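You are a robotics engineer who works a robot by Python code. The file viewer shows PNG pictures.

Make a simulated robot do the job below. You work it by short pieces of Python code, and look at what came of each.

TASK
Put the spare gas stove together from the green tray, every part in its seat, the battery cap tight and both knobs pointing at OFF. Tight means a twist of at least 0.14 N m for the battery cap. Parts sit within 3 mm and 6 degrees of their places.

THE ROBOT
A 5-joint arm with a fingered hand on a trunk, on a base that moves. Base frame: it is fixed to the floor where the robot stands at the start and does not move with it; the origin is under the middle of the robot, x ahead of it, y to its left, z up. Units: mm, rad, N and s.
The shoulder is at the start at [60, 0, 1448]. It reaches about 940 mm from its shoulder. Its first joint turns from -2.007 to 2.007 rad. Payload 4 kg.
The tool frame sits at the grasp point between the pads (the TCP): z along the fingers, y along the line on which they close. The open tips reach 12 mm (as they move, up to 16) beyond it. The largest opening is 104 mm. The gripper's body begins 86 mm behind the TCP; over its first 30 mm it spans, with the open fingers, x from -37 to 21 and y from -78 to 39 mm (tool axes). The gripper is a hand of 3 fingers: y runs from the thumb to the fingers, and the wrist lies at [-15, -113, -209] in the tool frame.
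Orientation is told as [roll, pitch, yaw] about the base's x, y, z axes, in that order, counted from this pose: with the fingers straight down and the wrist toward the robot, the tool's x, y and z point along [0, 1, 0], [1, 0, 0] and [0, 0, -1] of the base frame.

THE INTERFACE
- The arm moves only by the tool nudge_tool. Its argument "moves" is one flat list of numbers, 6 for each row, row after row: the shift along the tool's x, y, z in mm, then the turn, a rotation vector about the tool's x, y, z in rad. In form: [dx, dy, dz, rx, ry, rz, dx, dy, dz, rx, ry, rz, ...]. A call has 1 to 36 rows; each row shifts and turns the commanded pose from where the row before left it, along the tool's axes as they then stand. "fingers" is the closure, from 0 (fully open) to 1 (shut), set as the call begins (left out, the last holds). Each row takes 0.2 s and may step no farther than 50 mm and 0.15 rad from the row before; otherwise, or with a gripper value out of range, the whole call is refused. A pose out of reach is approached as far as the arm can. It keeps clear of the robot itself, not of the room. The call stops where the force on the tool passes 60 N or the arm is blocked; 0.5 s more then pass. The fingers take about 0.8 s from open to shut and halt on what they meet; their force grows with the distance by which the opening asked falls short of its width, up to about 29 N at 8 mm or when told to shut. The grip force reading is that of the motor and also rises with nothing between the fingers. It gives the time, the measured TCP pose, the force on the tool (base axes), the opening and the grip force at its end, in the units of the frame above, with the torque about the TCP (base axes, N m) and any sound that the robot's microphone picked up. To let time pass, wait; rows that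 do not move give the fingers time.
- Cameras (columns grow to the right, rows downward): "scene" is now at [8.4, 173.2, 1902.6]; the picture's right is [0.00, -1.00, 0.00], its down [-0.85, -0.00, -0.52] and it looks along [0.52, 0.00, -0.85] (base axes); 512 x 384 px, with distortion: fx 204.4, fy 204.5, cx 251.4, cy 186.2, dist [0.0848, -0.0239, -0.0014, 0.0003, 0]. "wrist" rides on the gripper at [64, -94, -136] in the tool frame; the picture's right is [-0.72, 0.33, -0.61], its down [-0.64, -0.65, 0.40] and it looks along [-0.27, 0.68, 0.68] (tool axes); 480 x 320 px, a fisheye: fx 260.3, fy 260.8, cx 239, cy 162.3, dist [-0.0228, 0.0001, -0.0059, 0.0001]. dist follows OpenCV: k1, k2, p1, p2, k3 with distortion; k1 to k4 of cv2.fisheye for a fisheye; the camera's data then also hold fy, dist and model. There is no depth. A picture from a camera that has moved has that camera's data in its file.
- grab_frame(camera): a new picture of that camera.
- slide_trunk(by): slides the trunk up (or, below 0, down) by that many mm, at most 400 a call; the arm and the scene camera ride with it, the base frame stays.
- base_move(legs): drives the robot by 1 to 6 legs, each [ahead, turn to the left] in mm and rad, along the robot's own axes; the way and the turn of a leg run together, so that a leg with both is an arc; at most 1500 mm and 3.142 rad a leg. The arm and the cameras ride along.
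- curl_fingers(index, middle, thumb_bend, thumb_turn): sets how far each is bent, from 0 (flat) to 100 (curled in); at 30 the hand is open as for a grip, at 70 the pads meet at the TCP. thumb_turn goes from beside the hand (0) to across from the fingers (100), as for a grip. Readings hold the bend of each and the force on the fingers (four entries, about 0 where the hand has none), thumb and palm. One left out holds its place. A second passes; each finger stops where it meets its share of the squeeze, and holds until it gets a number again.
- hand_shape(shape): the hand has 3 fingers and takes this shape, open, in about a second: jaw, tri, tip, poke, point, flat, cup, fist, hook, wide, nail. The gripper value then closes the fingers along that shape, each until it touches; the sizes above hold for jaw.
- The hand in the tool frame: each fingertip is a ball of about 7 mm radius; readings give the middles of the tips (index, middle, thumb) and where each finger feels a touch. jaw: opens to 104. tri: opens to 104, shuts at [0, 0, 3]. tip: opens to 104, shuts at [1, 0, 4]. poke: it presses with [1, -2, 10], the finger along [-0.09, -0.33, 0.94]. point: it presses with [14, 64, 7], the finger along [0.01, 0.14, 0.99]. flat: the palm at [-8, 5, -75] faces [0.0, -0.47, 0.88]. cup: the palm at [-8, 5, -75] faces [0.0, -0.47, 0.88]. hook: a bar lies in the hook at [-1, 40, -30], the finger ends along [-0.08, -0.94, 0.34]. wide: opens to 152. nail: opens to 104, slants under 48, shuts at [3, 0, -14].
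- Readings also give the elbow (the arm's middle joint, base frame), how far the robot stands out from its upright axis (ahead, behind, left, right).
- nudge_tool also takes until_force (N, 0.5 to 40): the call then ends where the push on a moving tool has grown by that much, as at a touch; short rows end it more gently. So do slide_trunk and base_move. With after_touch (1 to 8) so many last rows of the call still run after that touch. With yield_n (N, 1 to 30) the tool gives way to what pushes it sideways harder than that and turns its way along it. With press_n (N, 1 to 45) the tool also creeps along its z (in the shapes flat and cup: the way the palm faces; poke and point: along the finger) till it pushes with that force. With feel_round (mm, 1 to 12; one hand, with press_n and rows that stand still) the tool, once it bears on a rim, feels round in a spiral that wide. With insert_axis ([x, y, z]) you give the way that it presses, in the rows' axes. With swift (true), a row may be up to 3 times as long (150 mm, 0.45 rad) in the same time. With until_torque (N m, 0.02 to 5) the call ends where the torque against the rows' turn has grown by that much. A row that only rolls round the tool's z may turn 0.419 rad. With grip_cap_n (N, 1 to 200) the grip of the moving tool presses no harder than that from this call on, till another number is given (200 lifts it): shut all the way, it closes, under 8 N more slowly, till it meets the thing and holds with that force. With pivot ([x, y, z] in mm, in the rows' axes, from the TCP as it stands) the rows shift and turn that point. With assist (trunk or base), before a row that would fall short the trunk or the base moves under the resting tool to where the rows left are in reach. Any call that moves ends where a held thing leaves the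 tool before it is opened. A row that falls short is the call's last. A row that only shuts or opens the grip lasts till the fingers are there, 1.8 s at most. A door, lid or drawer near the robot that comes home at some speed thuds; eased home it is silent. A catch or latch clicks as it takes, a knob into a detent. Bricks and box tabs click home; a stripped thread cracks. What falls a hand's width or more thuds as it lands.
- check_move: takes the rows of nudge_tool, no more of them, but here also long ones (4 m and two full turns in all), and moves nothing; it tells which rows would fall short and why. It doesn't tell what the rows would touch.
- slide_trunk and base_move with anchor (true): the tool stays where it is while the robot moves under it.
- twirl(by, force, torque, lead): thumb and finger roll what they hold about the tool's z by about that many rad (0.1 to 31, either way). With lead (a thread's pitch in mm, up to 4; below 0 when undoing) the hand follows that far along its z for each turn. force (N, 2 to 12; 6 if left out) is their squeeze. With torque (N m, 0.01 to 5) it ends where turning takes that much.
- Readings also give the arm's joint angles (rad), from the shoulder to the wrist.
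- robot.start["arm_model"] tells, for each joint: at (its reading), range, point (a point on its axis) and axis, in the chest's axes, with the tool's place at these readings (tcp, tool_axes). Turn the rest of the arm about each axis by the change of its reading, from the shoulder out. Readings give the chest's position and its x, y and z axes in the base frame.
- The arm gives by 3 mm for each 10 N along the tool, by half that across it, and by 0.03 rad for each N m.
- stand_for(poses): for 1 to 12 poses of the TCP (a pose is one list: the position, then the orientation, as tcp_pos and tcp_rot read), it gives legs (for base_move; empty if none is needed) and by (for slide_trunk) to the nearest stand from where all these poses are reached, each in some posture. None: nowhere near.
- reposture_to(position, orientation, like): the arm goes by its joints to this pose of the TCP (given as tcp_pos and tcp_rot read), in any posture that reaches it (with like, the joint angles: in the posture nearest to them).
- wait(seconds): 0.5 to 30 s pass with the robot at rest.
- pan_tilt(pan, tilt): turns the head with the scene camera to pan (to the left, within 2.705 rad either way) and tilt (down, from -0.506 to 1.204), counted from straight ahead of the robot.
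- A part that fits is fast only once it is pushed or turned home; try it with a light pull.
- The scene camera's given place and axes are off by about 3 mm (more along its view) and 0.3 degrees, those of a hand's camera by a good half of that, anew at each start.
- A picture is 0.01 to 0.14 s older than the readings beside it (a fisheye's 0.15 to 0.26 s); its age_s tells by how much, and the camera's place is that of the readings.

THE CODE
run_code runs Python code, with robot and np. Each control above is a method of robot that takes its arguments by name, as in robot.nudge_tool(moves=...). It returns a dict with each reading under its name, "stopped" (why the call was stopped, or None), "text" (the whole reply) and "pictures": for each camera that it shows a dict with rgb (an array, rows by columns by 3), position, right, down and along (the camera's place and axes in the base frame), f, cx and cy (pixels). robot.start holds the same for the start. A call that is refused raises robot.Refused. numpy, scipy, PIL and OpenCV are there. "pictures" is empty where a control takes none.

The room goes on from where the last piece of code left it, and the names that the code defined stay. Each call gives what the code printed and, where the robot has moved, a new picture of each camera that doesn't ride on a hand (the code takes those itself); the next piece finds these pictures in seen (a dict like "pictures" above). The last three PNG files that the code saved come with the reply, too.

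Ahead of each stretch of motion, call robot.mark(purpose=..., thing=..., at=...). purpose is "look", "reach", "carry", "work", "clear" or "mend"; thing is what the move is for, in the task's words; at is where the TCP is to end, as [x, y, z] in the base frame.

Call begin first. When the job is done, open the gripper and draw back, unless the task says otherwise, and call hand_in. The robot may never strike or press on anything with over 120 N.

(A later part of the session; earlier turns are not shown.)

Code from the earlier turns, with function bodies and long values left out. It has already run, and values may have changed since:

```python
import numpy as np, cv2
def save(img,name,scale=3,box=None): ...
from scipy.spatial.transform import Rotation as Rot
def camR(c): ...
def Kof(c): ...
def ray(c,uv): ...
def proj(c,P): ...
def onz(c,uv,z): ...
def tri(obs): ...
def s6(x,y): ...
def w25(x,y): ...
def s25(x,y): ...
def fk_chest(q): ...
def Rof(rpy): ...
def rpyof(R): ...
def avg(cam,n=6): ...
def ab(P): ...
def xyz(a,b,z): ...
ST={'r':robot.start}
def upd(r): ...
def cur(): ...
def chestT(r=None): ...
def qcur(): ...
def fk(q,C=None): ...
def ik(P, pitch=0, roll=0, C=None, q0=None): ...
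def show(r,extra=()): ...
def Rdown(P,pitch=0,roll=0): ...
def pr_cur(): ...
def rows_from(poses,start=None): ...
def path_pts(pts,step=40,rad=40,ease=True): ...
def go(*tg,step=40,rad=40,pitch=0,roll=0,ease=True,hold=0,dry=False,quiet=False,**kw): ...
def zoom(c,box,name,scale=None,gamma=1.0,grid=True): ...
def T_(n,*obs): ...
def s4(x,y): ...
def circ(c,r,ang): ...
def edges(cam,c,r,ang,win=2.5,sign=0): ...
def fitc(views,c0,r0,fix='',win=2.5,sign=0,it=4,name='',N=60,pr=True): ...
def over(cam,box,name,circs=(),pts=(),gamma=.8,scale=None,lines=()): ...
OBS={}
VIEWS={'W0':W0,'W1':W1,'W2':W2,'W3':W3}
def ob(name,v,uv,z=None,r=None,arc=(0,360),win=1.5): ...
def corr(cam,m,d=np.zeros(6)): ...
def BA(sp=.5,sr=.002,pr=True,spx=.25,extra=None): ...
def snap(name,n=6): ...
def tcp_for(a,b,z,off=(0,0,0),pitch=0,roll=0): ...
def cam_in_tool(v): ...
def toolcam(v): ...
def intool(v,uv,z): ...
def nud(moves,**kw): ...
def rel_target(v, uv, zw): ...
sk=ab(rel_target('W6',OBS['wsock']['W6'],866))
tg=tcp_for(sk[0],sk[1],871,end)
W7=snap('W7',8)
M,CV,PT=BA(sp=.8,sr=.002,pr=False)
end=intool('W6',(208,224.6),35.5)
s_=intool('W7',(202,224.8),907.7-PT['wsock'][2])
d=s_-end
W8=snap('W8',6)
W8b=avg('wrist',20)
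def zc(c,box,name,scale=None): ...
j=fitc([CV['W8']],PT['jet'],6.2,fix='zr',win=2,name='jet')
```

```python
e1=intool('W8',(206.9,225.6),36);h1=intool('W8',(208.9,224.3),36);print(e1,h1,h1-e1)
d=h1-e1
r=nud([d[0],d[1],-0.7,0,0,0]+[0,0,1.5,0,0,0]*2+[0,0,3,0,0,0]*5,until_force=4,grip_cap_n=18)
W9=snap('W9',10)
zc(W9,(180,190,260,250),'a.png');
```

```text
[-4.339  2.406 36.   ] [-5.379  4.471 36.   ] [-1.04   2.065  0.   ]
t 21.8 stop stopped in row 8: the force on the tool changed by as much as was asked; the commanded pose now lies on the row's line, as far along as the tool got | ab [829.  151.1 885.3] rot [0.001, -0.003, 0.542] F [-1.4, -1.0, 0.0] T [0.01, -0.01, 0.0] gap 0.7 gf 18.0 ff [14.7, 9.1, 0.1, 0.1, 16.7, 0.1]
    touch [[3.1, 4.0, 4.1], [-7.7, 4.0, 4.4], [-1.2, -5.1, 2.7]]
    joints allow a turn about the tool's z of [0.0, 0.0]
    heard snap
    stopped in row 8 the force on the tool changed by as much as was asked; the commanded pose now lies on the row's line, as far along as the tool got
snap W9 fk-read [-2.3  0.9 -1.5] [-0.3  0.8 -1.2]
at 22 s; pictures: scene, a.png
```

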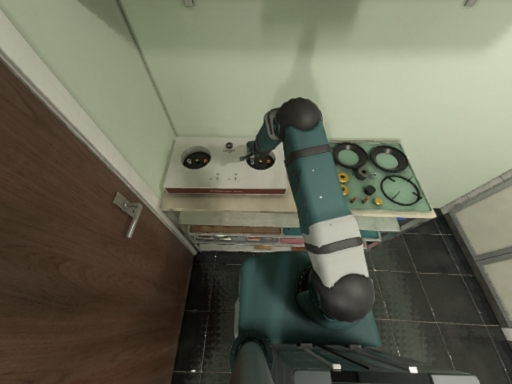

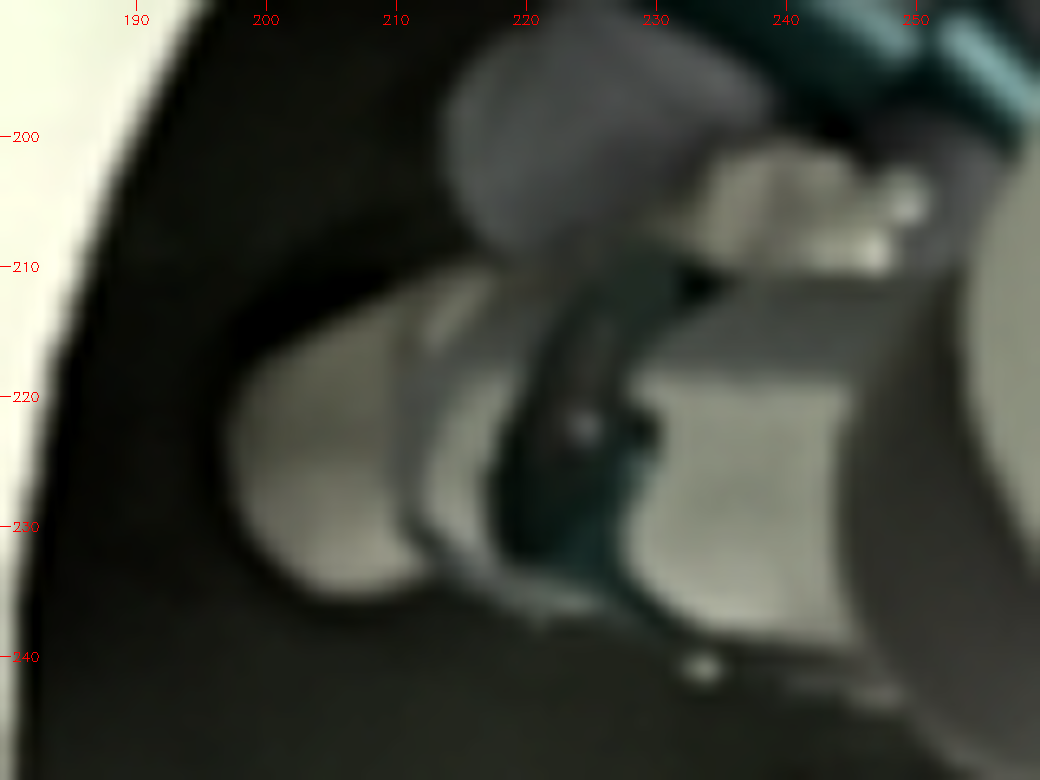

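```python
robot.mark(purpose='work',thing='white ignition pin',at=list(cur()[0]+[0,0,-1]))
r=nud([0,0,1.5,0,0,0]*3,until_force=6)
```

```text
t 23.1 stop stopped in row 3: the force on the tool changed by as much as was asked; the commanded pose now lies on the row's line, as far along as the tool got | ab [829.4 151.3 885.1] rot [0.001, -0.003, 0.542] F [-2.3, 0.7, 1.8] T [0.05, -0.01, -0.01] gap 1.4 gf 18.1 ff [14.8, 9.2, 0.0, 0.1, 17.5, 0.0]
    touch [[3.0, 3.1, 3.5], [-7.8, 3.2, 4.0], [-1.0, -5.1, 3.3]]
    joints allow a turn about the tool's z of [0.0, 0.0]
    stopped in row 3 the force on the tool changed by as much as was asked; the commanded pose now lies on the row's line, as far along as the tool got
at 23 s; pictures: scene
```

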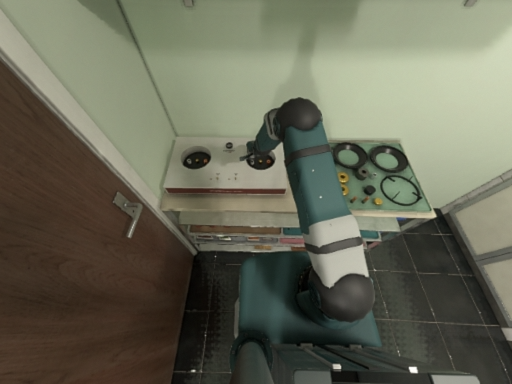

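```python
def opn(f):
    r=upd(robot.nudge_tool(moves=[0.]*6,fingers=f));return r
p,R=cur()
robot.mark(purpose='clear',thing='white ignition pin',at=list(p+[0,0,50]))
opn(.68)
tg=tcp_for(623,-319,895,(-2.5,1,0))
robot.mark(purpose='reach',thing='orange thermocouple pin',at=list(tg+[0,0,-36]))
go(p+[0,0,60],xyz(720,-60,945),tg+[0,0,35],tg,step=48,rad=30)
W10=snap('W10',8)
save(W10['rgb'],'b.png',3)
over(W10,(120,170,270,290),'a.png',[(622.8,-319,865.5,6),(623.5,-266,867,6)]);
```

```text
t 28.0 stop None | ab [ 619.7 -314.6  897.8] rot [0.003, -0.009, -0.379] F [0.4, 0.4, -0.2] T [0.02, -0.01, 0.0] gap 35.3 gf 0.0 ff [0.0, 0.0, 0.0, 0.0, 0.0, 0.1]
    joints allow a turn about the tool's z of [0.0, 0.0]
   err [-4.4  0.6  2.8]
snap W10 fk-read [-0.1  0.1 -1.3] [-1.7 -1.5 -0.9]
at 28 s; pictures: scene, b.png, a.png
```

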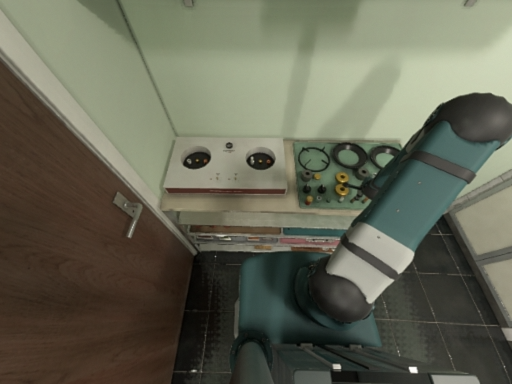

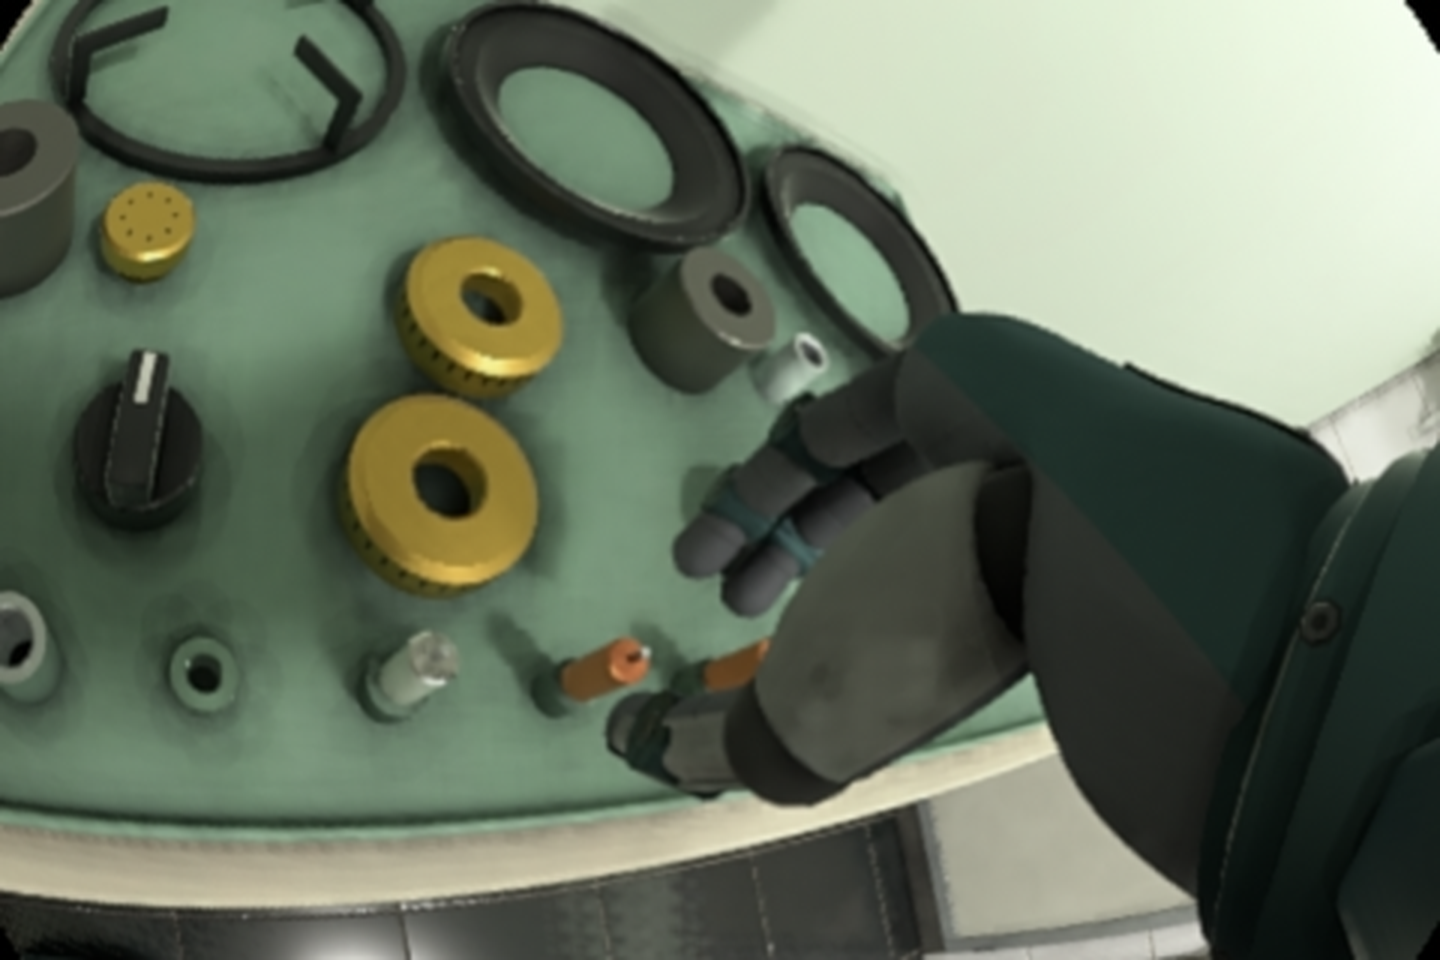

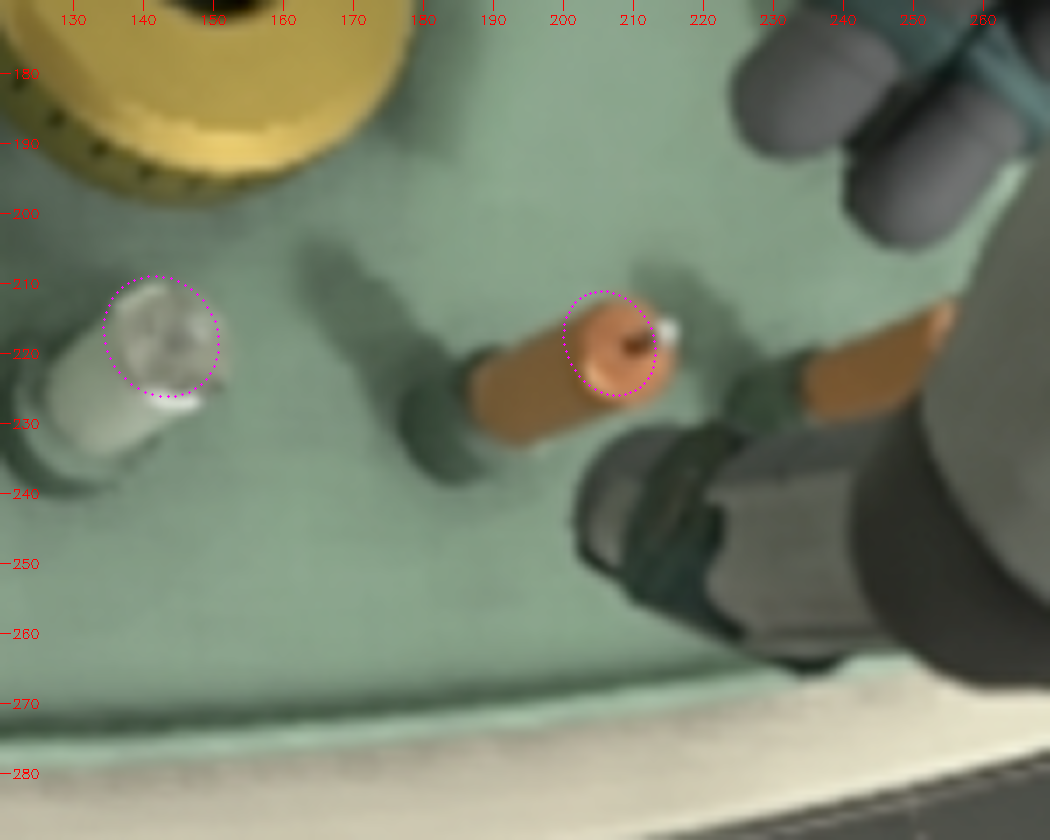

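```python
for mv in ([0,0,0,0,0,0],[1000,0,0,0,0,0],[0,200,0,0,0,0]):
    c=robot.check_move(moves=mv);print(c)
print(ST['r']['tcp_pos'],ST['r']['fingertips'])
```

```text
{'stopped': None, 'text': 'every row is in reach\nfingertips at the last pose, as now bent (base frame): [[707.0, -129.0, 894.0], [702.0, -145.0, 895.0], [660.0, -117.0, 894.0]]', 'every row is in reach': '', 'fingertips at the last pose, as now bent (base frame)': [[707.0, -129.0, 894.0], [702.0, -145.0, 895.0], [660.0, -117.0, 894.0]], 'pictures': {}}
{'stopped': None, 'text': "would fall short: row 1 (row 1: the arm can't take that pose from this posture; short by 989.0 mm and 0.017 rad; no clear posture reaches the last pose from here; with assist the robot looks for a place from which the rows are in reach)\nfingertips at the last pose, as now bent (base frame): [[1079.0, 799.0, 891.0], [1074.0, 783.0, 892.0], [1032.0, 811.0, 892.0]]", 'would fall short': "row 1 (row 1: the arm can't take that pose from this posture; short by 989.0 mm and 0.017 rad; no clear posture reaches the last pose from here; with assist the robot looks for a place from which the rows are in reach)", 'fingertips at the last pose, as now bent (base frame)': [[1079.0, 799.0, 891.0], [1074.0, 783.0, 892.0], [1032.0, 811.0, 892.0]], 'pictures': {}}
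{'stopped': None, 'text': 'every row is in reach\nfingertips at the last pose, as now bent (base frame): [[893.0, -204.0, 895.0], [887.0, -220.0, 896.0], [846.0, -191.0, 896.0]]', 'every row is in reach': '', 'fingertips at the last pose, as now bent (base frame)': [[893.0, -204.0, 895.0], [887.0, -220.0, 896.0], [846.0, -191.0, 896.0]], 'pictures': {}}
[683.3, -127.0, 897.8] [[6.0, 22.8, 3.4], [-11.2, 24.1, 3.3], [-0.2, -25.4, 3.1]]
at 28 s; pictures: scene
```

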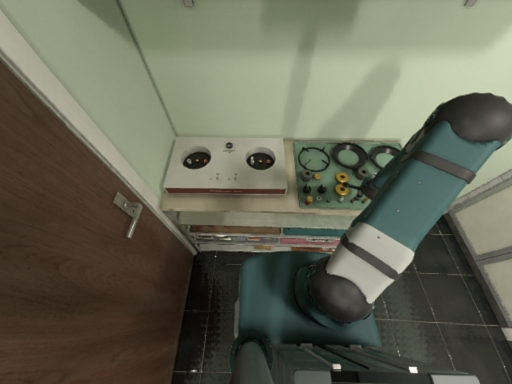

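```python
KEY='fingertips at the last pose, as now bent (base frame)'
def cmdR():
    f=lambda m:np.array(robot.check_move(moves=list(m)+[0,0,0])[KEY]).mean(0)
    o=f([0,0,0]);x=f([3000,0,0])-o;y=f([0,3000,0])-o
    x/=np.linalg.norm(x);y/=np.linalg.norm(y)
    u,_,vt=np.linalg.svd(np.array([x,y,np.cross(x,y)]).T);return u@vt,o
import time
t0=time.time();RC,o=cmdR();print(time.time()-t0,rpyof(RC)*1000,ST['r']['tcp_rot'],rpyof(Rdown(cur()[0]))*1000,o-RC@np.mean(ST['r']['fingertips'],0)-cur()[0])
def rows_from(poses,start=None):
    p,R=start or (cur()[0],cmdR()[0]); out=[]
    for P,Q in poses:
        out+=list(R.T@(P-p))+list(Rot.from_matrix(R.T@Q).as_rotvec()); p,R=P,Q
    return [float(round(x,5)) for x in out]
ob('opin1','W10',(209.3,219.8),865,6)
ob('ycap1','W10',(49.6,72))
zoom(W10,(90,60,290,210),'a.png',gamma=.7)
M,CV,PT=BA(sp=.8,sr=.002,pr=False);print(M,PT['opin1'])
o1=ab(rel_target('W10',OBS['opin1']['W10'],867));print(o1, ab(rel_target('W10',(209.3,219.8),865)))
```

```text
Traceback (most recent call last):
  File "code29", line 9, in <module>
    t0=time.time();RC,o=cmdR();print(time.time()-t0,rpyof(RC)*1000,ST['r']['tcp_rot'],rpyof(Rdown(cur()[0]))*1000,o-RC@np.mean(ST['r']['fingertips'],0)-cur()[0])
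                        ~~~~^^
  File "code29", line 5, in cmdR
    o=f([0,0,0]);x=f([3000,0,0])-o;y=f([0,3000,0])-o
                   ~^^^^^^^^^^^^
  File "code29", line 4, in <lambda>
    f=lambda m:np.array(robot.check_move(moves=list(m)+[0,0,0])[KEY]).mean(0)
                        ~~~~~~~~~~~~~~~~^^^^^^^^^^^^^^^^^^^^^^^
Refused: 3000 is not a number from -1500 to 1500
at 28 s; pictures: scene
```

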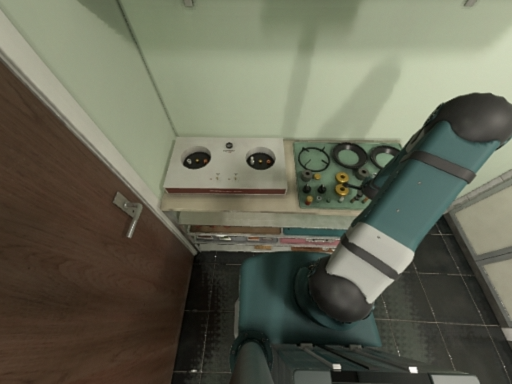

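```python
def cmdR():
    f=lambda m:np.array(robot.check_move(moves=list(m)+[0,0,0])[KEY]).mean(0)
    o=f([0,0,0]);x=f([1400,0,0])-o;y=f([0,1400,0])-o
    x/=np.linalg.norm(x);y/=np.linalg.norm(y)
    u,_,vt=np.linalg.svd(np.array([x,y,np.cross(x,y)]).T);return u@vt,o
t0=time.time();RC,o=cmdR();print(time.time()-t0,rpyof(RC)*1000,ST['r']['tcp_rot'],rpyof(Rdown(cur()[0]))*1000,o-RC@np.mean(ST['r']['fingertips'],0)-cur()[0])
def rows_from(poses,start=None):
    p,R=start or (cur()[0],cmdR()[0]); out=[]
    for P,Q in poses:
        out+=list(R.T@(P-p))+list(Rot.from_matrix(R.T@Q).as_rotvec()); p,R=P,Q
    return [float(round(x,5)) for x in out]
ob('opin1','W10',(209.3,219.8),865,6)
zoom(W10,(90,60,290,210),'a.png',gamma=.7)
M,CV,PT=BA(sp=.8,sr=.002,pr=False);print(M,PT['opin1'])
o1=ab(rel_target('W10',OBS['opin1']['W10'],867));print(o1, ab(rel_target('W10',(209.3,219.8),865)))
```

```text
1.6871867179870605 [  -2.619   -7.38  -381.182] [0.003, -0.009, -0.379] [   0.126   -0.121 -377.239] [ 0.365  1.02  -0.258]
opin1 W10 [-0.7 -0.3] r 6.3
[ 0.561  0.357  0.223 -0.003  0.001  0.001] [ 622.247 -320.061  864.982]
[ 621.345 -319.063  867.   ] [ 621.573 -321.048  865.   ]
at 28 s; pictures: scene, a.png
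```

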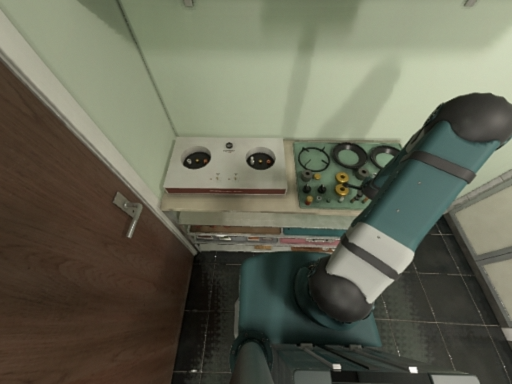

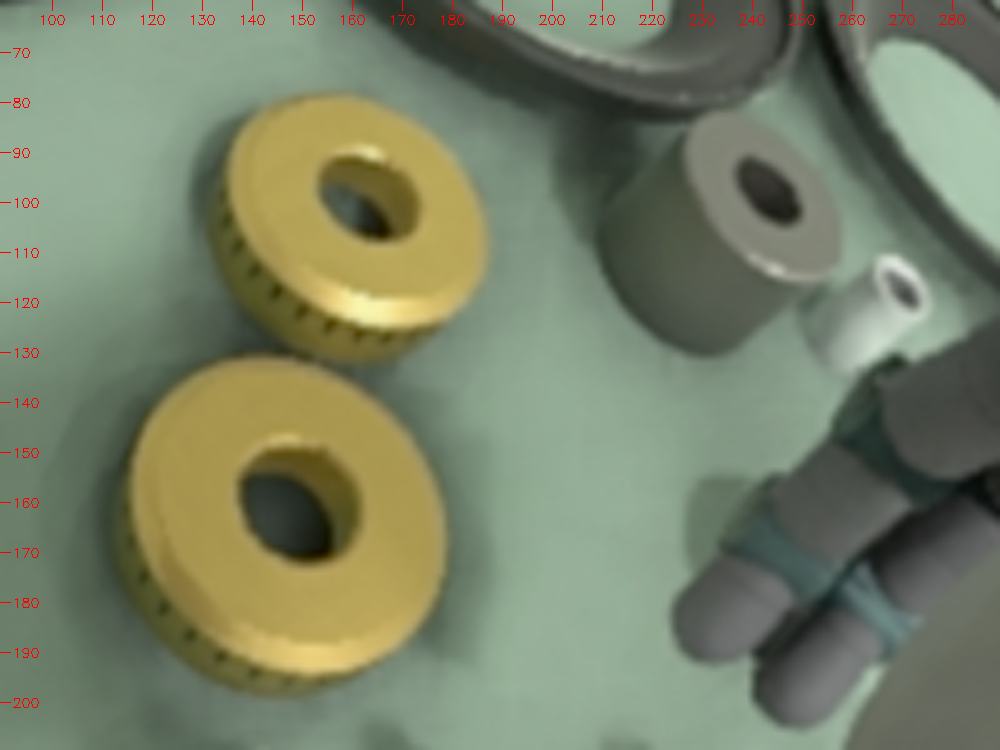

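```python
def shut(cap=16,n=1):
    r=upd(robot.nudge_tool(moves=[0.]*6*n,fingers=1,grip_cap_n=cap));show(r);print('   tips',r['fingertips']);return r
tg=tcp_for(621.7,-320,860,(-3,2,0))
go(tg,step=20)
W11=snap('W11',6)
x=fitc([corr(VIEWS['W11'],M)],(621.7,-320,866),6,fix='z',win=3,name='pin');u=proj(corr(VIEWS['W11'],M),xyz(*x[:3]));print(u,intool('W11',u,cur()[0][2]-866))
over(corr(VIEWS['W11'],M),(180,170,280,260),'a.png',[x]);
```

```text
t 29.1 stop None | ab [ 621.7 -315.8  859.5] rot [0.001, -0.001, -0.375] F [0.0, 0.3, 0.2] T [-0.01, -0.03, 0.0] gap 35.3 gf 0.1 ff [0.0, 0.0, 0.0, 0.1, 0.0, 0.0]
    joints allow a turn about the tool's z of [0.0, 0.0]
   err [-0.5  0.5 -0.5]
snap W11 fk-read [-0.8  1.3 -1.1] [-0.1  2.2 -0.4]
pin [ 621.45 -319.8   866.      6.45] n 55 mad 0.18
[237.907 208.918] [-1.867  2.511 -6.5  ]
at 29 s; pictures: scene, a.png
```

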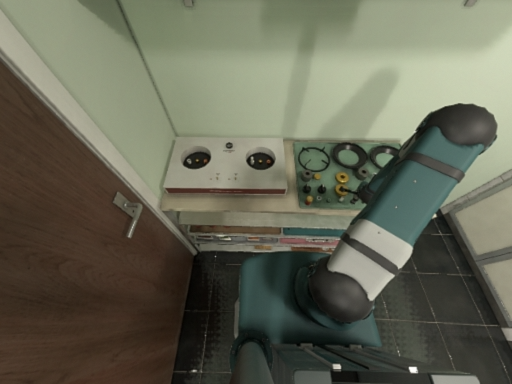

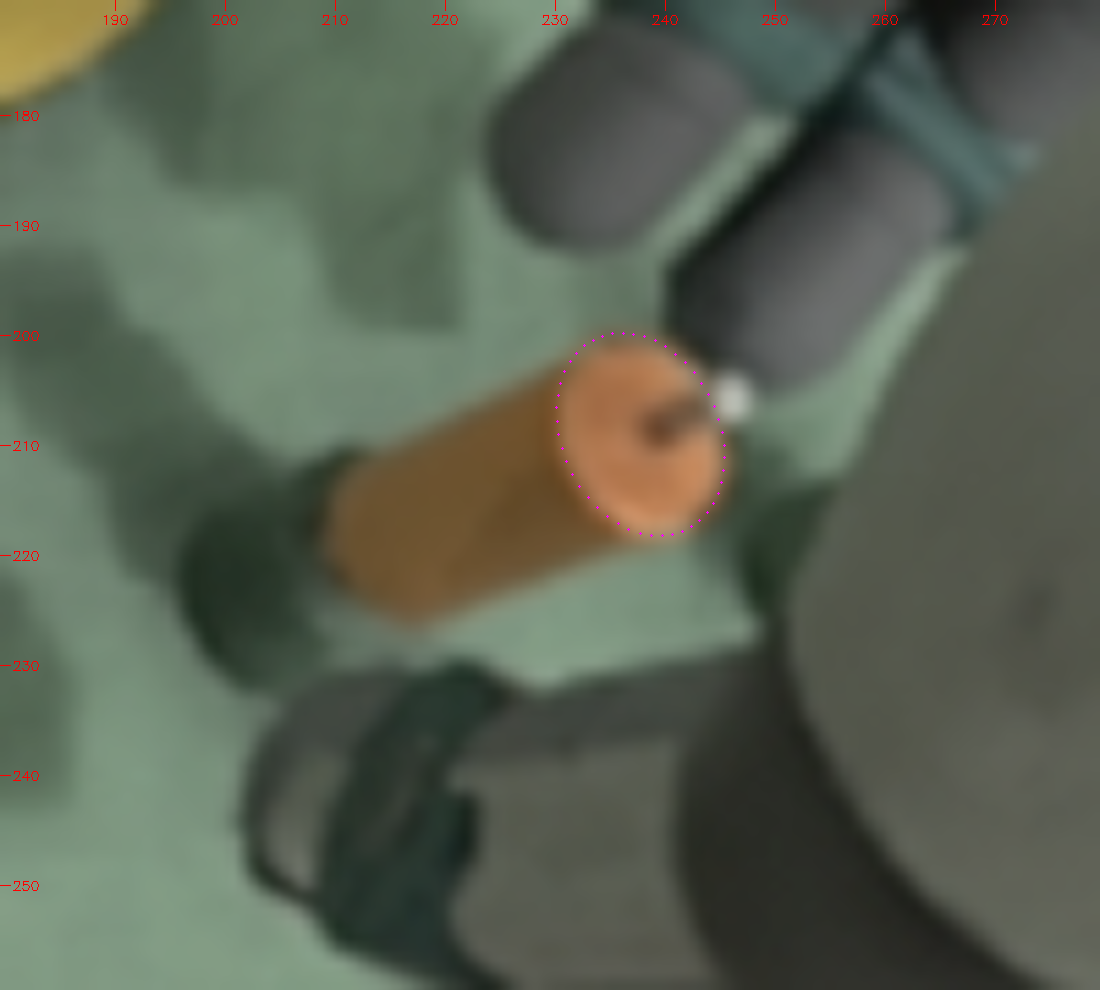

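```python
ob('opin1','W11',u)
r=shut(16)
assert r['grasp_force']>4
p,R=cur()
print(PT['osock'])
tg=tcp_for(830.2,63.3,876,(-3.5,3,35.5))
robot.mark(purpose='carry',thing='orange thermocouple pin',at=list(tg+[0,0,-27]))
go(p+[0,0,22],step=8,ease=False,quiet=True)
p,R=cur()
go(p+[0,0,65],xyz(740,-80,965),tg+[0,0,45],tg,step=45,rad=35)
W12=snap('W12',10)
save(W12['rgb'],'b.png',3)
zc(W12,(175,190,260,255),'a.png');
```

```text
t 31.0 stop None | ab [ 622.1 -315.9  859.2] rot [0.001, -0.001, -0.375] F [0.2, -0.9, 0.1] T [0.01, 0.03, -0.03] gap 6.4 gf 8.9 ff [1.3, 0.3, 0.0, 0.0, 1.7, 0.0]
    mean force [-0.06, -0.06, 0.15]
    touch [[3.1, 6.6, 4.5], [-5.4, 2.8, 3.7], [-0.2, -5.7, 2.4]]
    joints allow a turn about the tool's z of [0.0, 0.0]
   tips [[5.7, 11.8, 4.0], [-10.6, 6.3, 4.1], [0.4, -11.7, 3.0]]
[829.557  63.334 865.971]
t 35.4 stop None | ab [828.   66.9 909.8] rot [0.001, -0.004, 0.408] F [0.0, -0.5, -1.5] T [0.01, -0.02, -0.02] gap 3.5 gf 16.2 ff [12.0, 3.3, 0.0, 0.0, 12.3, 0.1]
    touch [[4.1, 6.9, 3.9], [-6.2, 3.0, 3.5], [0.4, -2.8, 3.1]]
    joints allow a turn about the tool's z of [0.0, 0.0]
   err [ 1.   0.8 -1.7]
snap W12 fk-read [-0.9  1.5 -1.5] [-0.2  1.   0. ]
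at 35 s; pictures: scene, b.png, a.png
```

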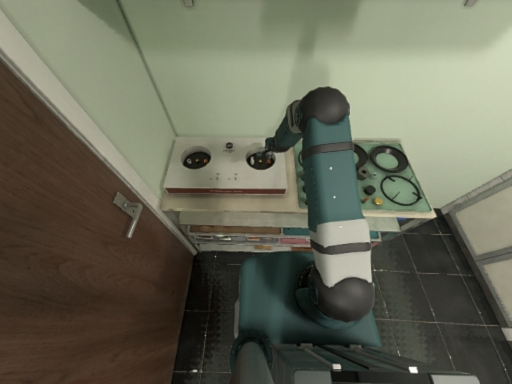

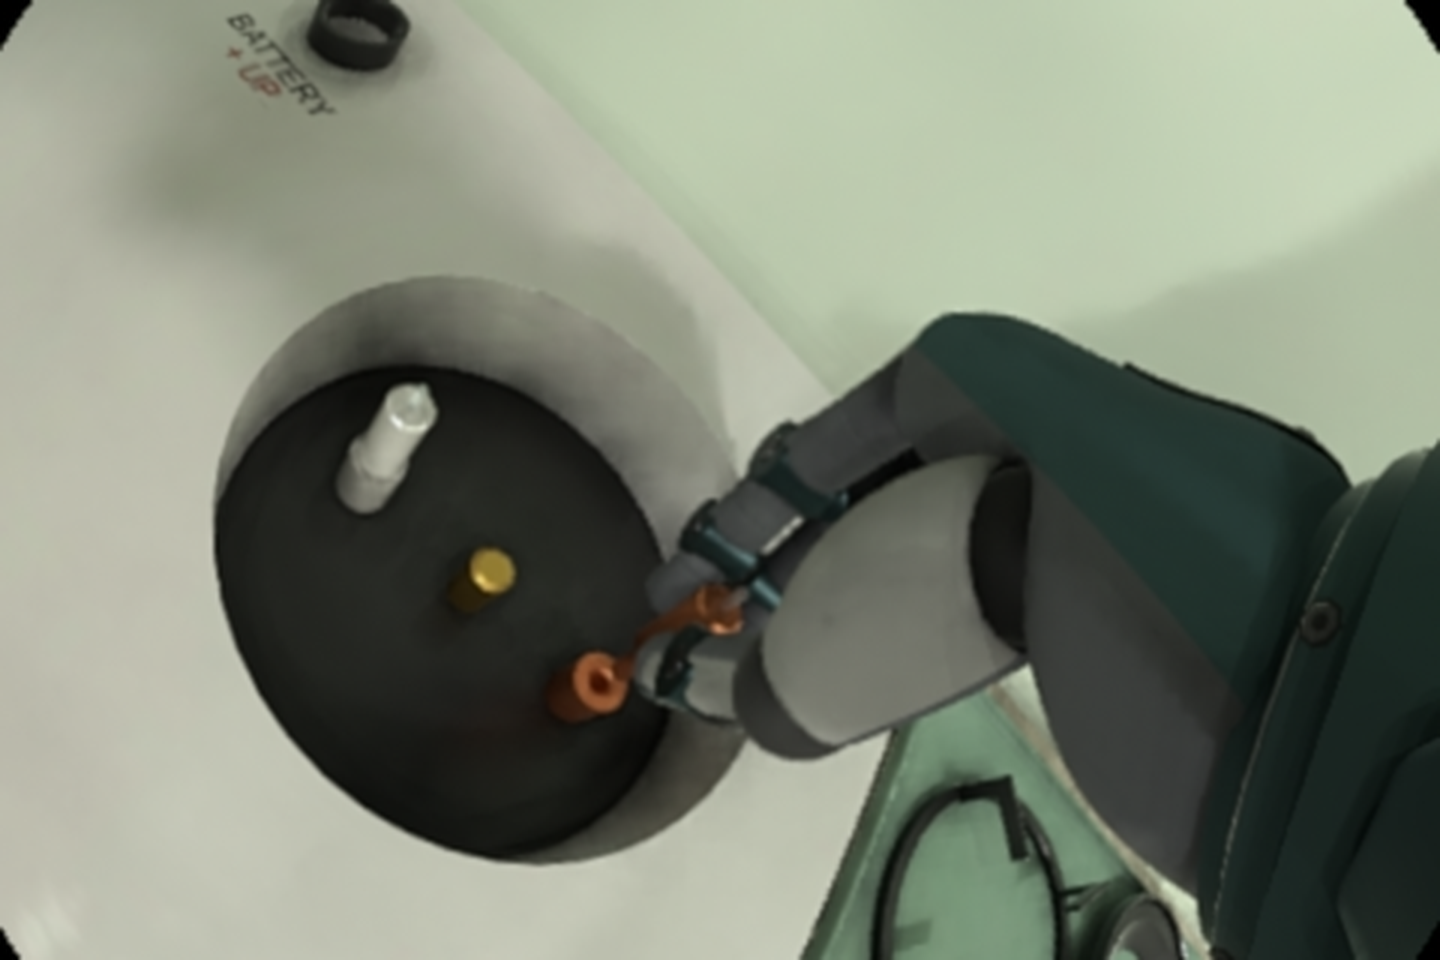

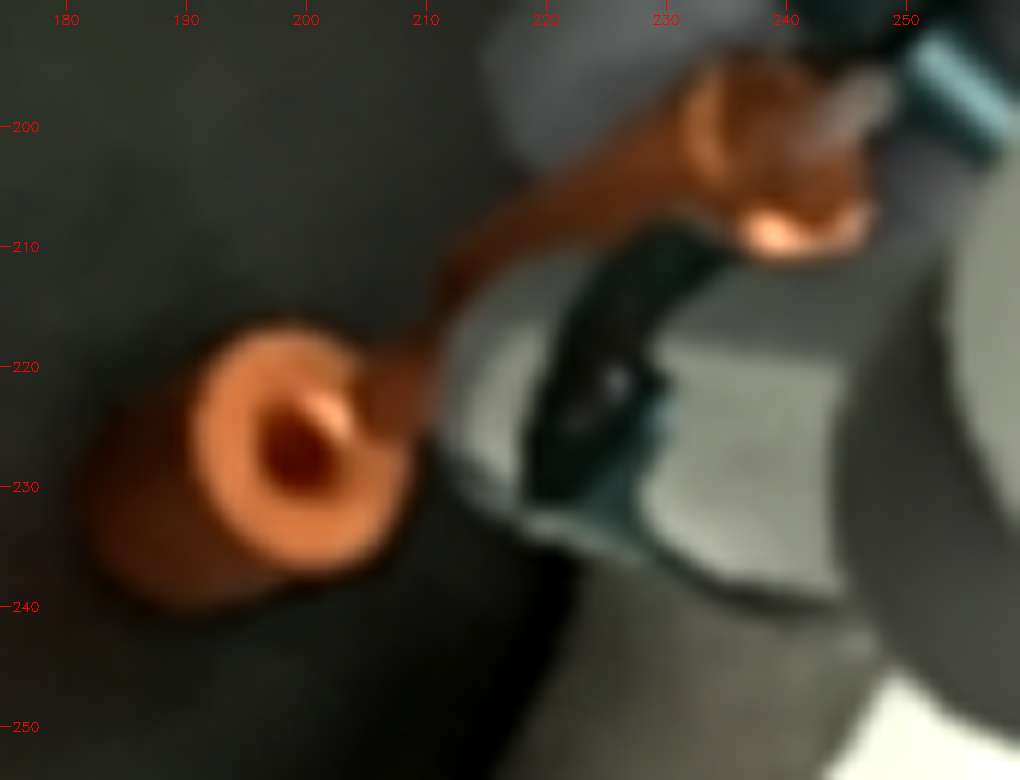

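```python
W12b=avg('wrist',20)
ob('osock','W12',(199.6,226.9),866,8.6);ob('jet','W12',(164,190),868,6.2)
M,CV,PT=BA(sp=.8,sr=.002,pr=False);print(M,PT['osock'],PT['jet'])
zc(W12b,(188,210,220,240),'a.png',30)
print('top',intool('W12',(239,202.5),-6.8))
end=intool('W12',(207.3,222.8),35.3);s_=intool('W12',OBS['osock']['W12'],cur()[0][2]-866);print(end,s_,s_-end)
```

```text
osock W12 [ 0.2 -0.1] r 8.3
jet W12 [-0.3 -0.4] r 6.2
[ 0.34   0.62  -0.121 -0.003  0.001  0.001] [828.758  63.673 866.048] [829.128 105.706 868.063]
top [-0.459  6.569 -6.8  ]
[-2.962  3.284 35.3  ] [-2.006  0.816 43.8  ] [ 0.956 -2.468  8.5  ]
at 35 s; pictures: a.png
```

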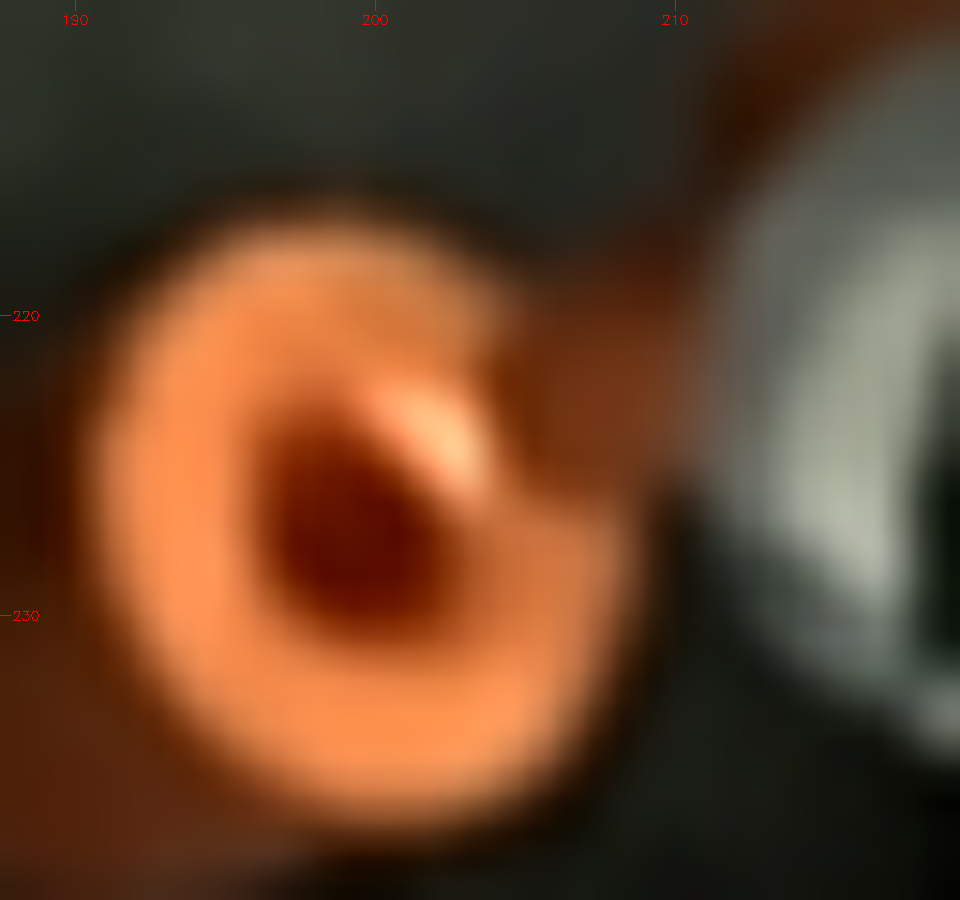

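```python
def tmove(d,n=1,**kw):
    d=np.array(d,float)/n; return nud((list(d)+[0,0,0])*n,**kw)
end=intool('W12',(206.7,222.8),35.3);d=s_-end;print(d)
tmove([d[0],d[1],6.3],2)
W13=snap('W13',16)
zc(W13,(188,208,222,240),'a.png',30)
def sock_px(v,name,ref='jet',r=6.2):
    c=corr(VIEWS[v],M);j=fitc([c],PT[ref],r,fix='zr',win=3,name=ref);return proj(c,xyz(*(PT[name]+j[:3]-PT[ref])))
u=sock_px('W13','osock');print(u,intool('W13',u,cur()[0][2]-866),end)
```

```text
[ 0.501 -2.137  8.5  ]
t 36.3 stop None | ab [824.8  67.  901.8] rot [0.002, -0.005, 0.408] F [-0.4, -0.1, -0.1] T [0.01, 0.01, -0.01] gap 4.1 gf 16.5 ff [15.1, 5.9, 0.1, 0.0, 13.5, 0.0]
    touch [[2.3, 6.7, 2.3], [-6.2, 4.2, 1.9], [1.0, -4.3, 3.2]]
    joints allow a turn about the tool's z of [0.0, 0.0]
snap W13 fk-read [0.  1.3 0.6] [-1.1  0.6  0. ]
jet [829.5  104.29 868.06   6.2 ] n 60 mad 0.13
[207.239 222.703] [-3.075  3.607 35.8  ] [-2.507  2.952 35.3  ]
at 36 s; pictures: scene, a.png
```

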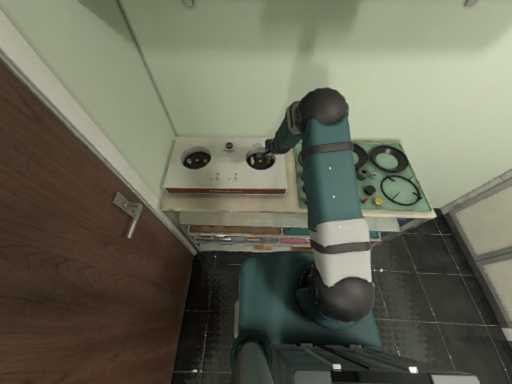

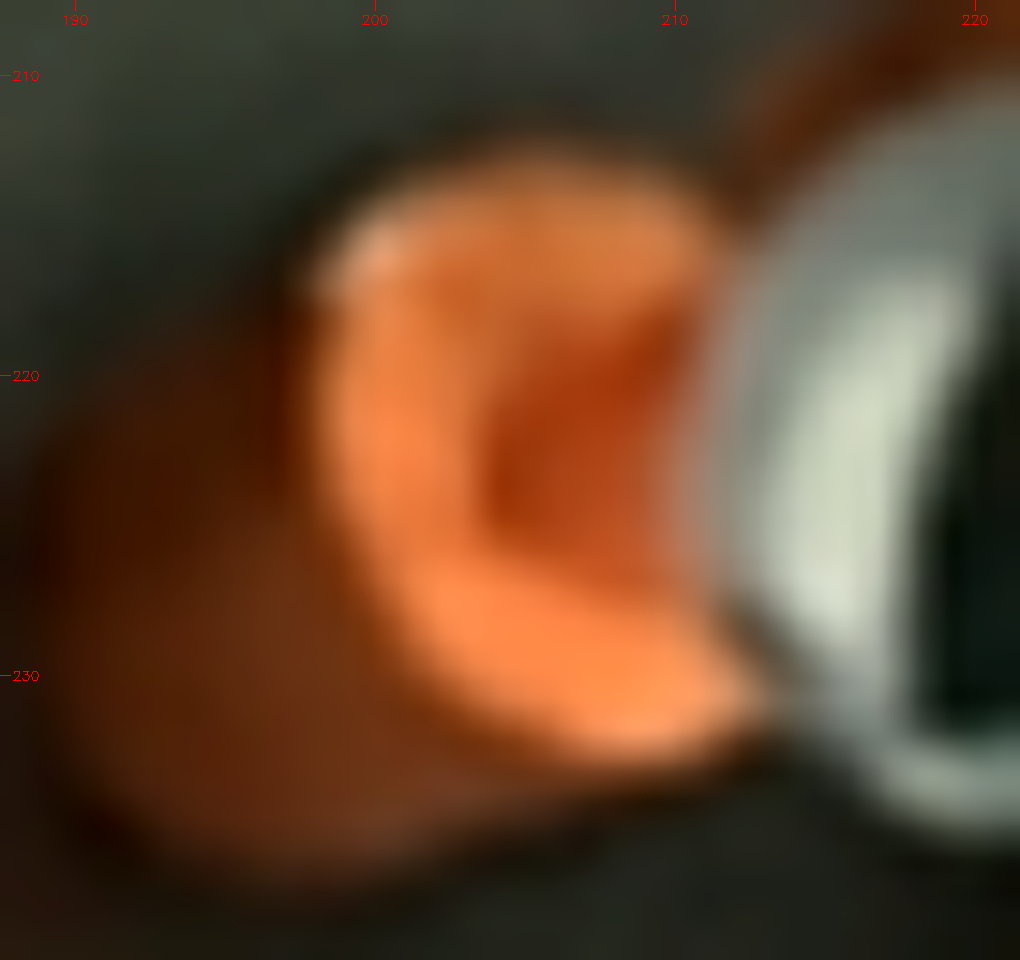

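```python
r=nud([-.3,.3,2,0,0,0]+[0,0,2,0,0,0]+[-.25,-.35,3,0,0,0]*4+[0,0,2,0,0,0]*3,until_force=7)
```

```text
t 38.9 stop stopped in row 9: the force on the tool changed by as much as was asked; the commanded pose now lies on the row's line, as far along as the tool got | ab [825.5  65.8 883.8] rot [0.002, -0.007, 0.407] F [0.0, -1.5, 1.2] T [0.0, -0.04, -0.05] gap 4.1 gf 15.7 ff [11.0, 3.6, 0.0, 0.0, 13.1, 0.0]
    touch [[5.2, 7.2, 3.1], [-6.6, 4.6, 1.3], [0.8, -4.1, 2.0]]
    joints allow a turn about the tool's z of [0.0, 0.0]
    heard snap
    stopped in row 9 the force on the tool changed by as much as was asked; the commanded pose now lies on the row's line, as far along as the tool got
at 39 s; pictures: scene
```

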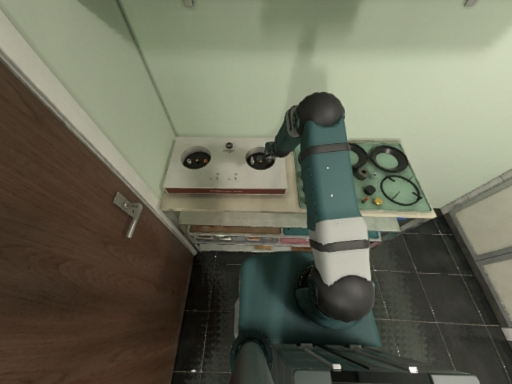

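```python
p,R=cur()
robot.mark(purpose='clear',thing='orange thermocouple pin',at=list(p+[0,0,50]))
opn(.68)
w2=ab(onz(CV['W10'],(143.4,218.8),867));print(w2)
tg=tcp_for(w2[0],w2[1],893,(-3,2,0))
robot.mark(purpose='reach',thing='second white ignition pin',at=list(tg+[0,0,-33]))
go(p+[0,0,55],xyz(730,-80,940),tg+[0,0,30],tg,step=48,rad=30)
W14=snap('W14',8)
c=corr(VIEWS['W14'],M)
x=fitc([c],w2,6,fix='z',win=3,name='pin')
over(c,(150,170,270,270),'a.png',[x]);save(W14['rgb'],'b.png',3)
```

```text
[ 622.299 -265.414  867.   ]
t 43.2 stop None | ab [ 622.5 -261.8  891.1] rot [0.001, 0.0, -0.285] F [0.8, -0.1, -0.2] T [0.03, -0.01, -0.01] gap 32.7 gf 0.1 ff [0.1, 0.0, 0.1, 0.1, 0.0, 0.0]
    joints allow a turn about the tool's z of [0.0, 0.0]
   err [ 0.3  0.1 -1.9]
snap W14 fk-read [-0.9  2.  -1. ] [ 0.5 -1.   1.2]
pin [ 622.01 -263.53  867.      6.18] n 56 mad 0.2
at 43 s; pictures: scene, a.png, b.png
```

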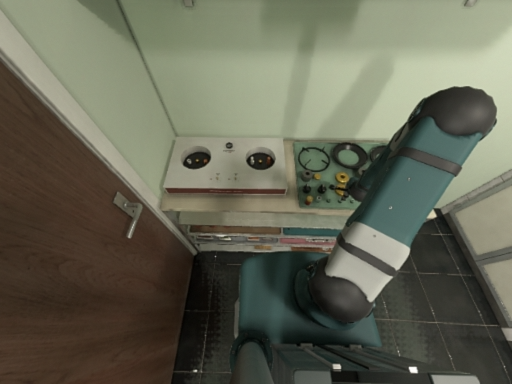

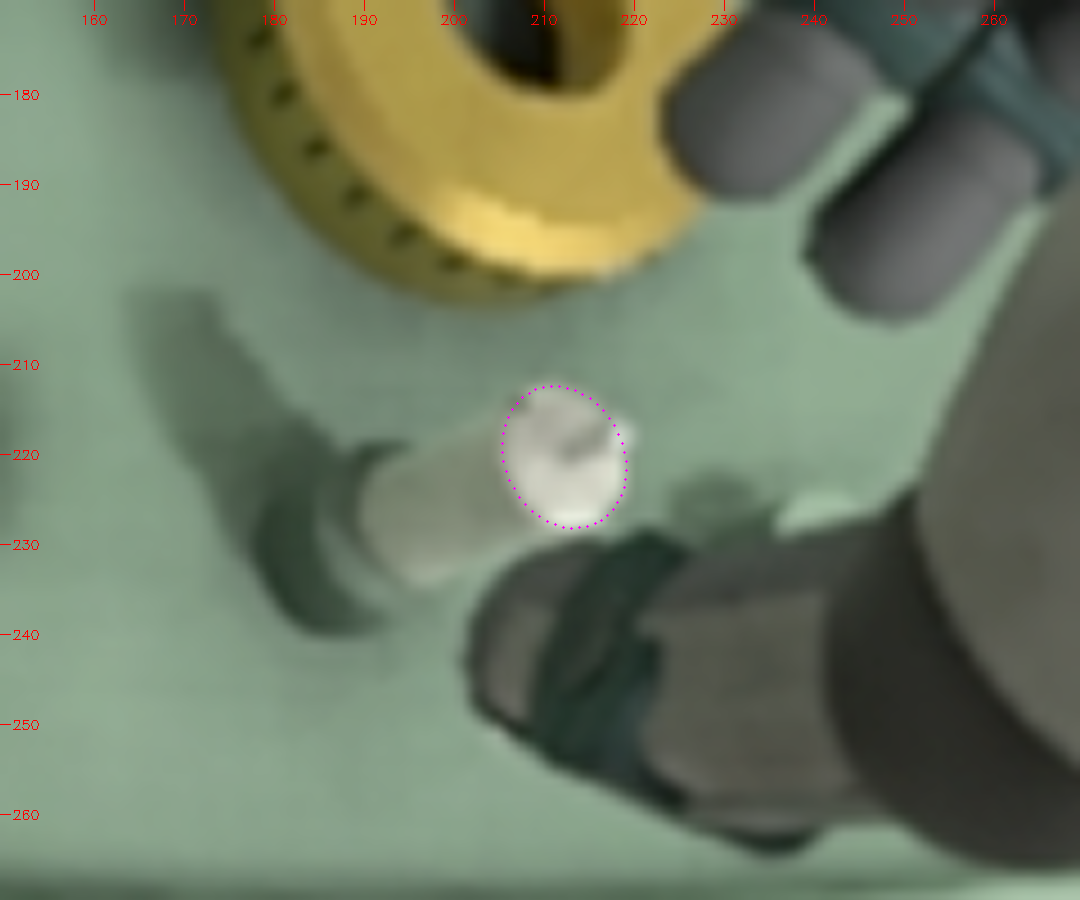

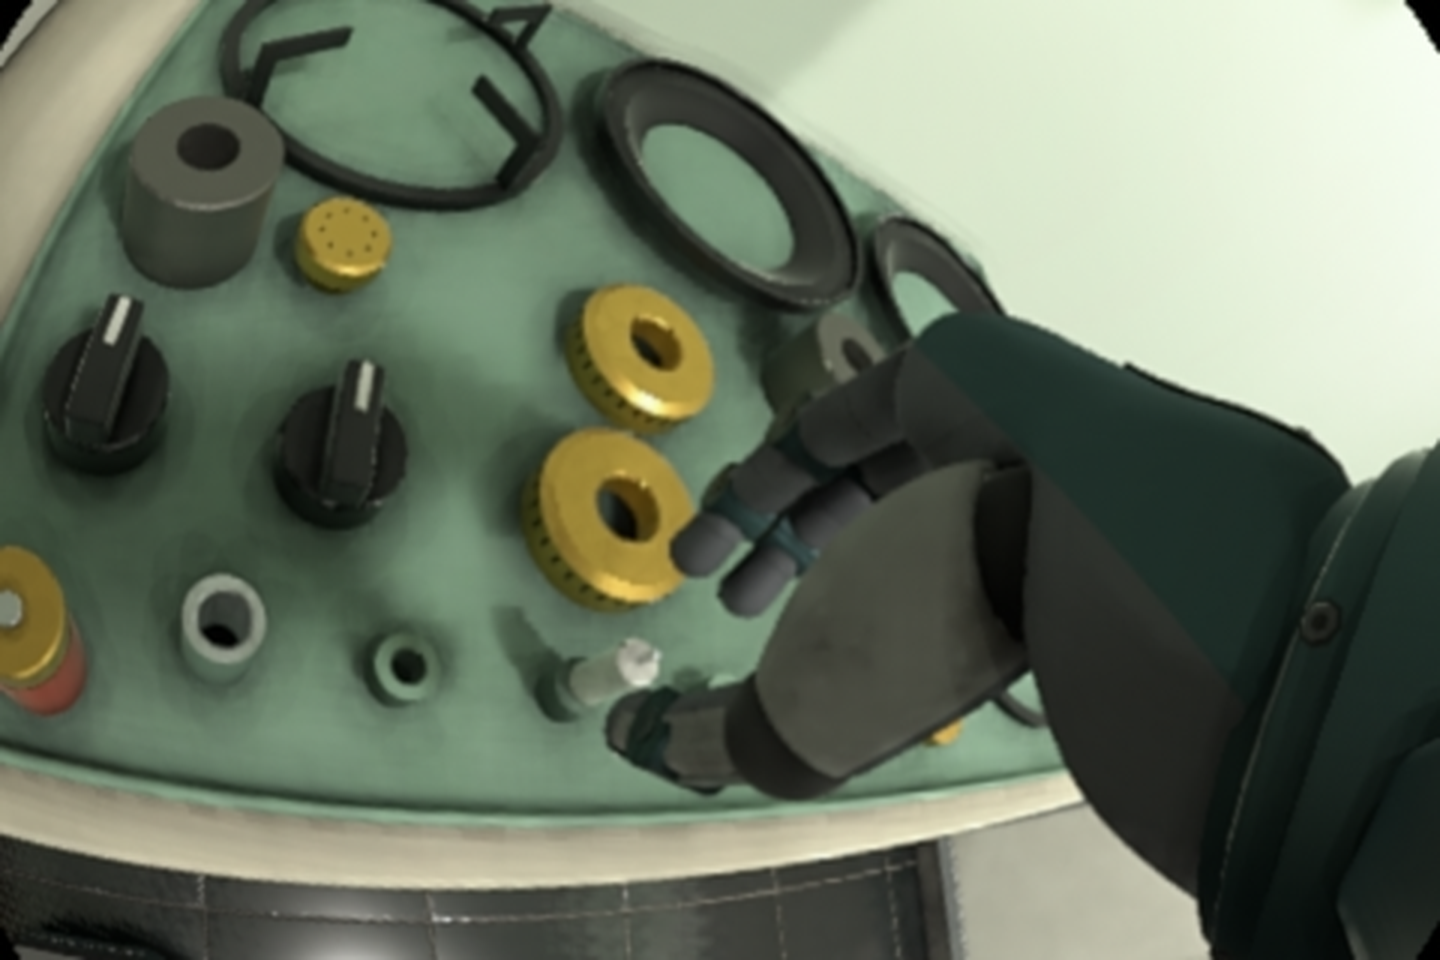

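```python
ob('wpin2','W14',proj(c,xyz(*x[:3])));ob('wpin2','W10',(143.4,218.8));ob('wpin2','W1',(310.6,261))
tg=tcp_for(622,-264,860,(-3.3,2.5,0))
go(tg,step=20)
W15=snap('W15',6)
c=corr(VIEWS['W15'],M);x=fitc([c],(622,-264,867),6,fix='z',win=3,name='pin');u=proj(c,xyz(*x[:3]));pt=intool('W15',u,cur()[0][2]-867);print(u,pt)
for n,uv,z,r_ in [('wsockL',(34.3,9.7),866,8.6),('jetL',(42.8,26.2),868,6.2),('osockL',(53.3,50),866,8.6)]:
    ob(n,'W6',uv,z,r_);PT[n]=ab(onz(CV['W6'],OBS[n]['W6'],z));print(n,PT[n])
if np.hypot(pt[0]+3,pt[1]-2.5)<1.8: shut(16)
```

```text
t 44.3 stop None | ab [ 622.3 -260.1  861.7] rot [0.003, -0.001, -0.282] F [0.1, 0.0, -0.2] T [-0.02, 0.0, 0.02] gap 32.7 gf 0.1 ff [0.1, 0.1, 0.0, 0.1, 0.1, 0.0]
    joints allow a turn about the tool's z of [0.0, 0.0]
   err [ 0.7 -0.1  1.7]
snap W15 fk-read [-1.3  1.7 -1.9] [ 0.4  1.  -1.5]
pin [ 622.9  -264.43  867.      6.1 ] n 58 mad 0.24
[239.717 209.043] [-3.665  3.768 -5.3  ]
wsockL W6 [ 0.2 -0.6] r 8.5
wsockL [831.383 466.879 866.   ]
jetL W6 [-0.1 -0.2] r 6.6
jetL [831.341 425.731 868.   ]
osockL W6 [-0.2 -0.1] r 8.2
osockL [830.85  383.342 866.   ]
t 45.8 stop None | ab [ 622.4 -260.   861.7] rot [0.003, -0.001, -0.282] F [-0.4, 0.2, 0.7] T [-0.01, 0.01, -0.01] gap 3.3 gf 10.8 ff [0.8, 1.2, 0.1, 0.0, 1.8, 0.0]
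    mean force [0.02, -0.06, 0.24]
    touch [[2.5, 5.1, 4.4], [-6.8, 5.9, 4.6], [-2.1, -3.6, 4.0]]
    joints allow a turn about the tool's z of [0.0, 0.0]
   tips [[6.3, 9.1, 4.6], [-11.2, 10.4, 4.2], [0.3, -11.1, 2.5]]
at 46 s; pictures: scene
```

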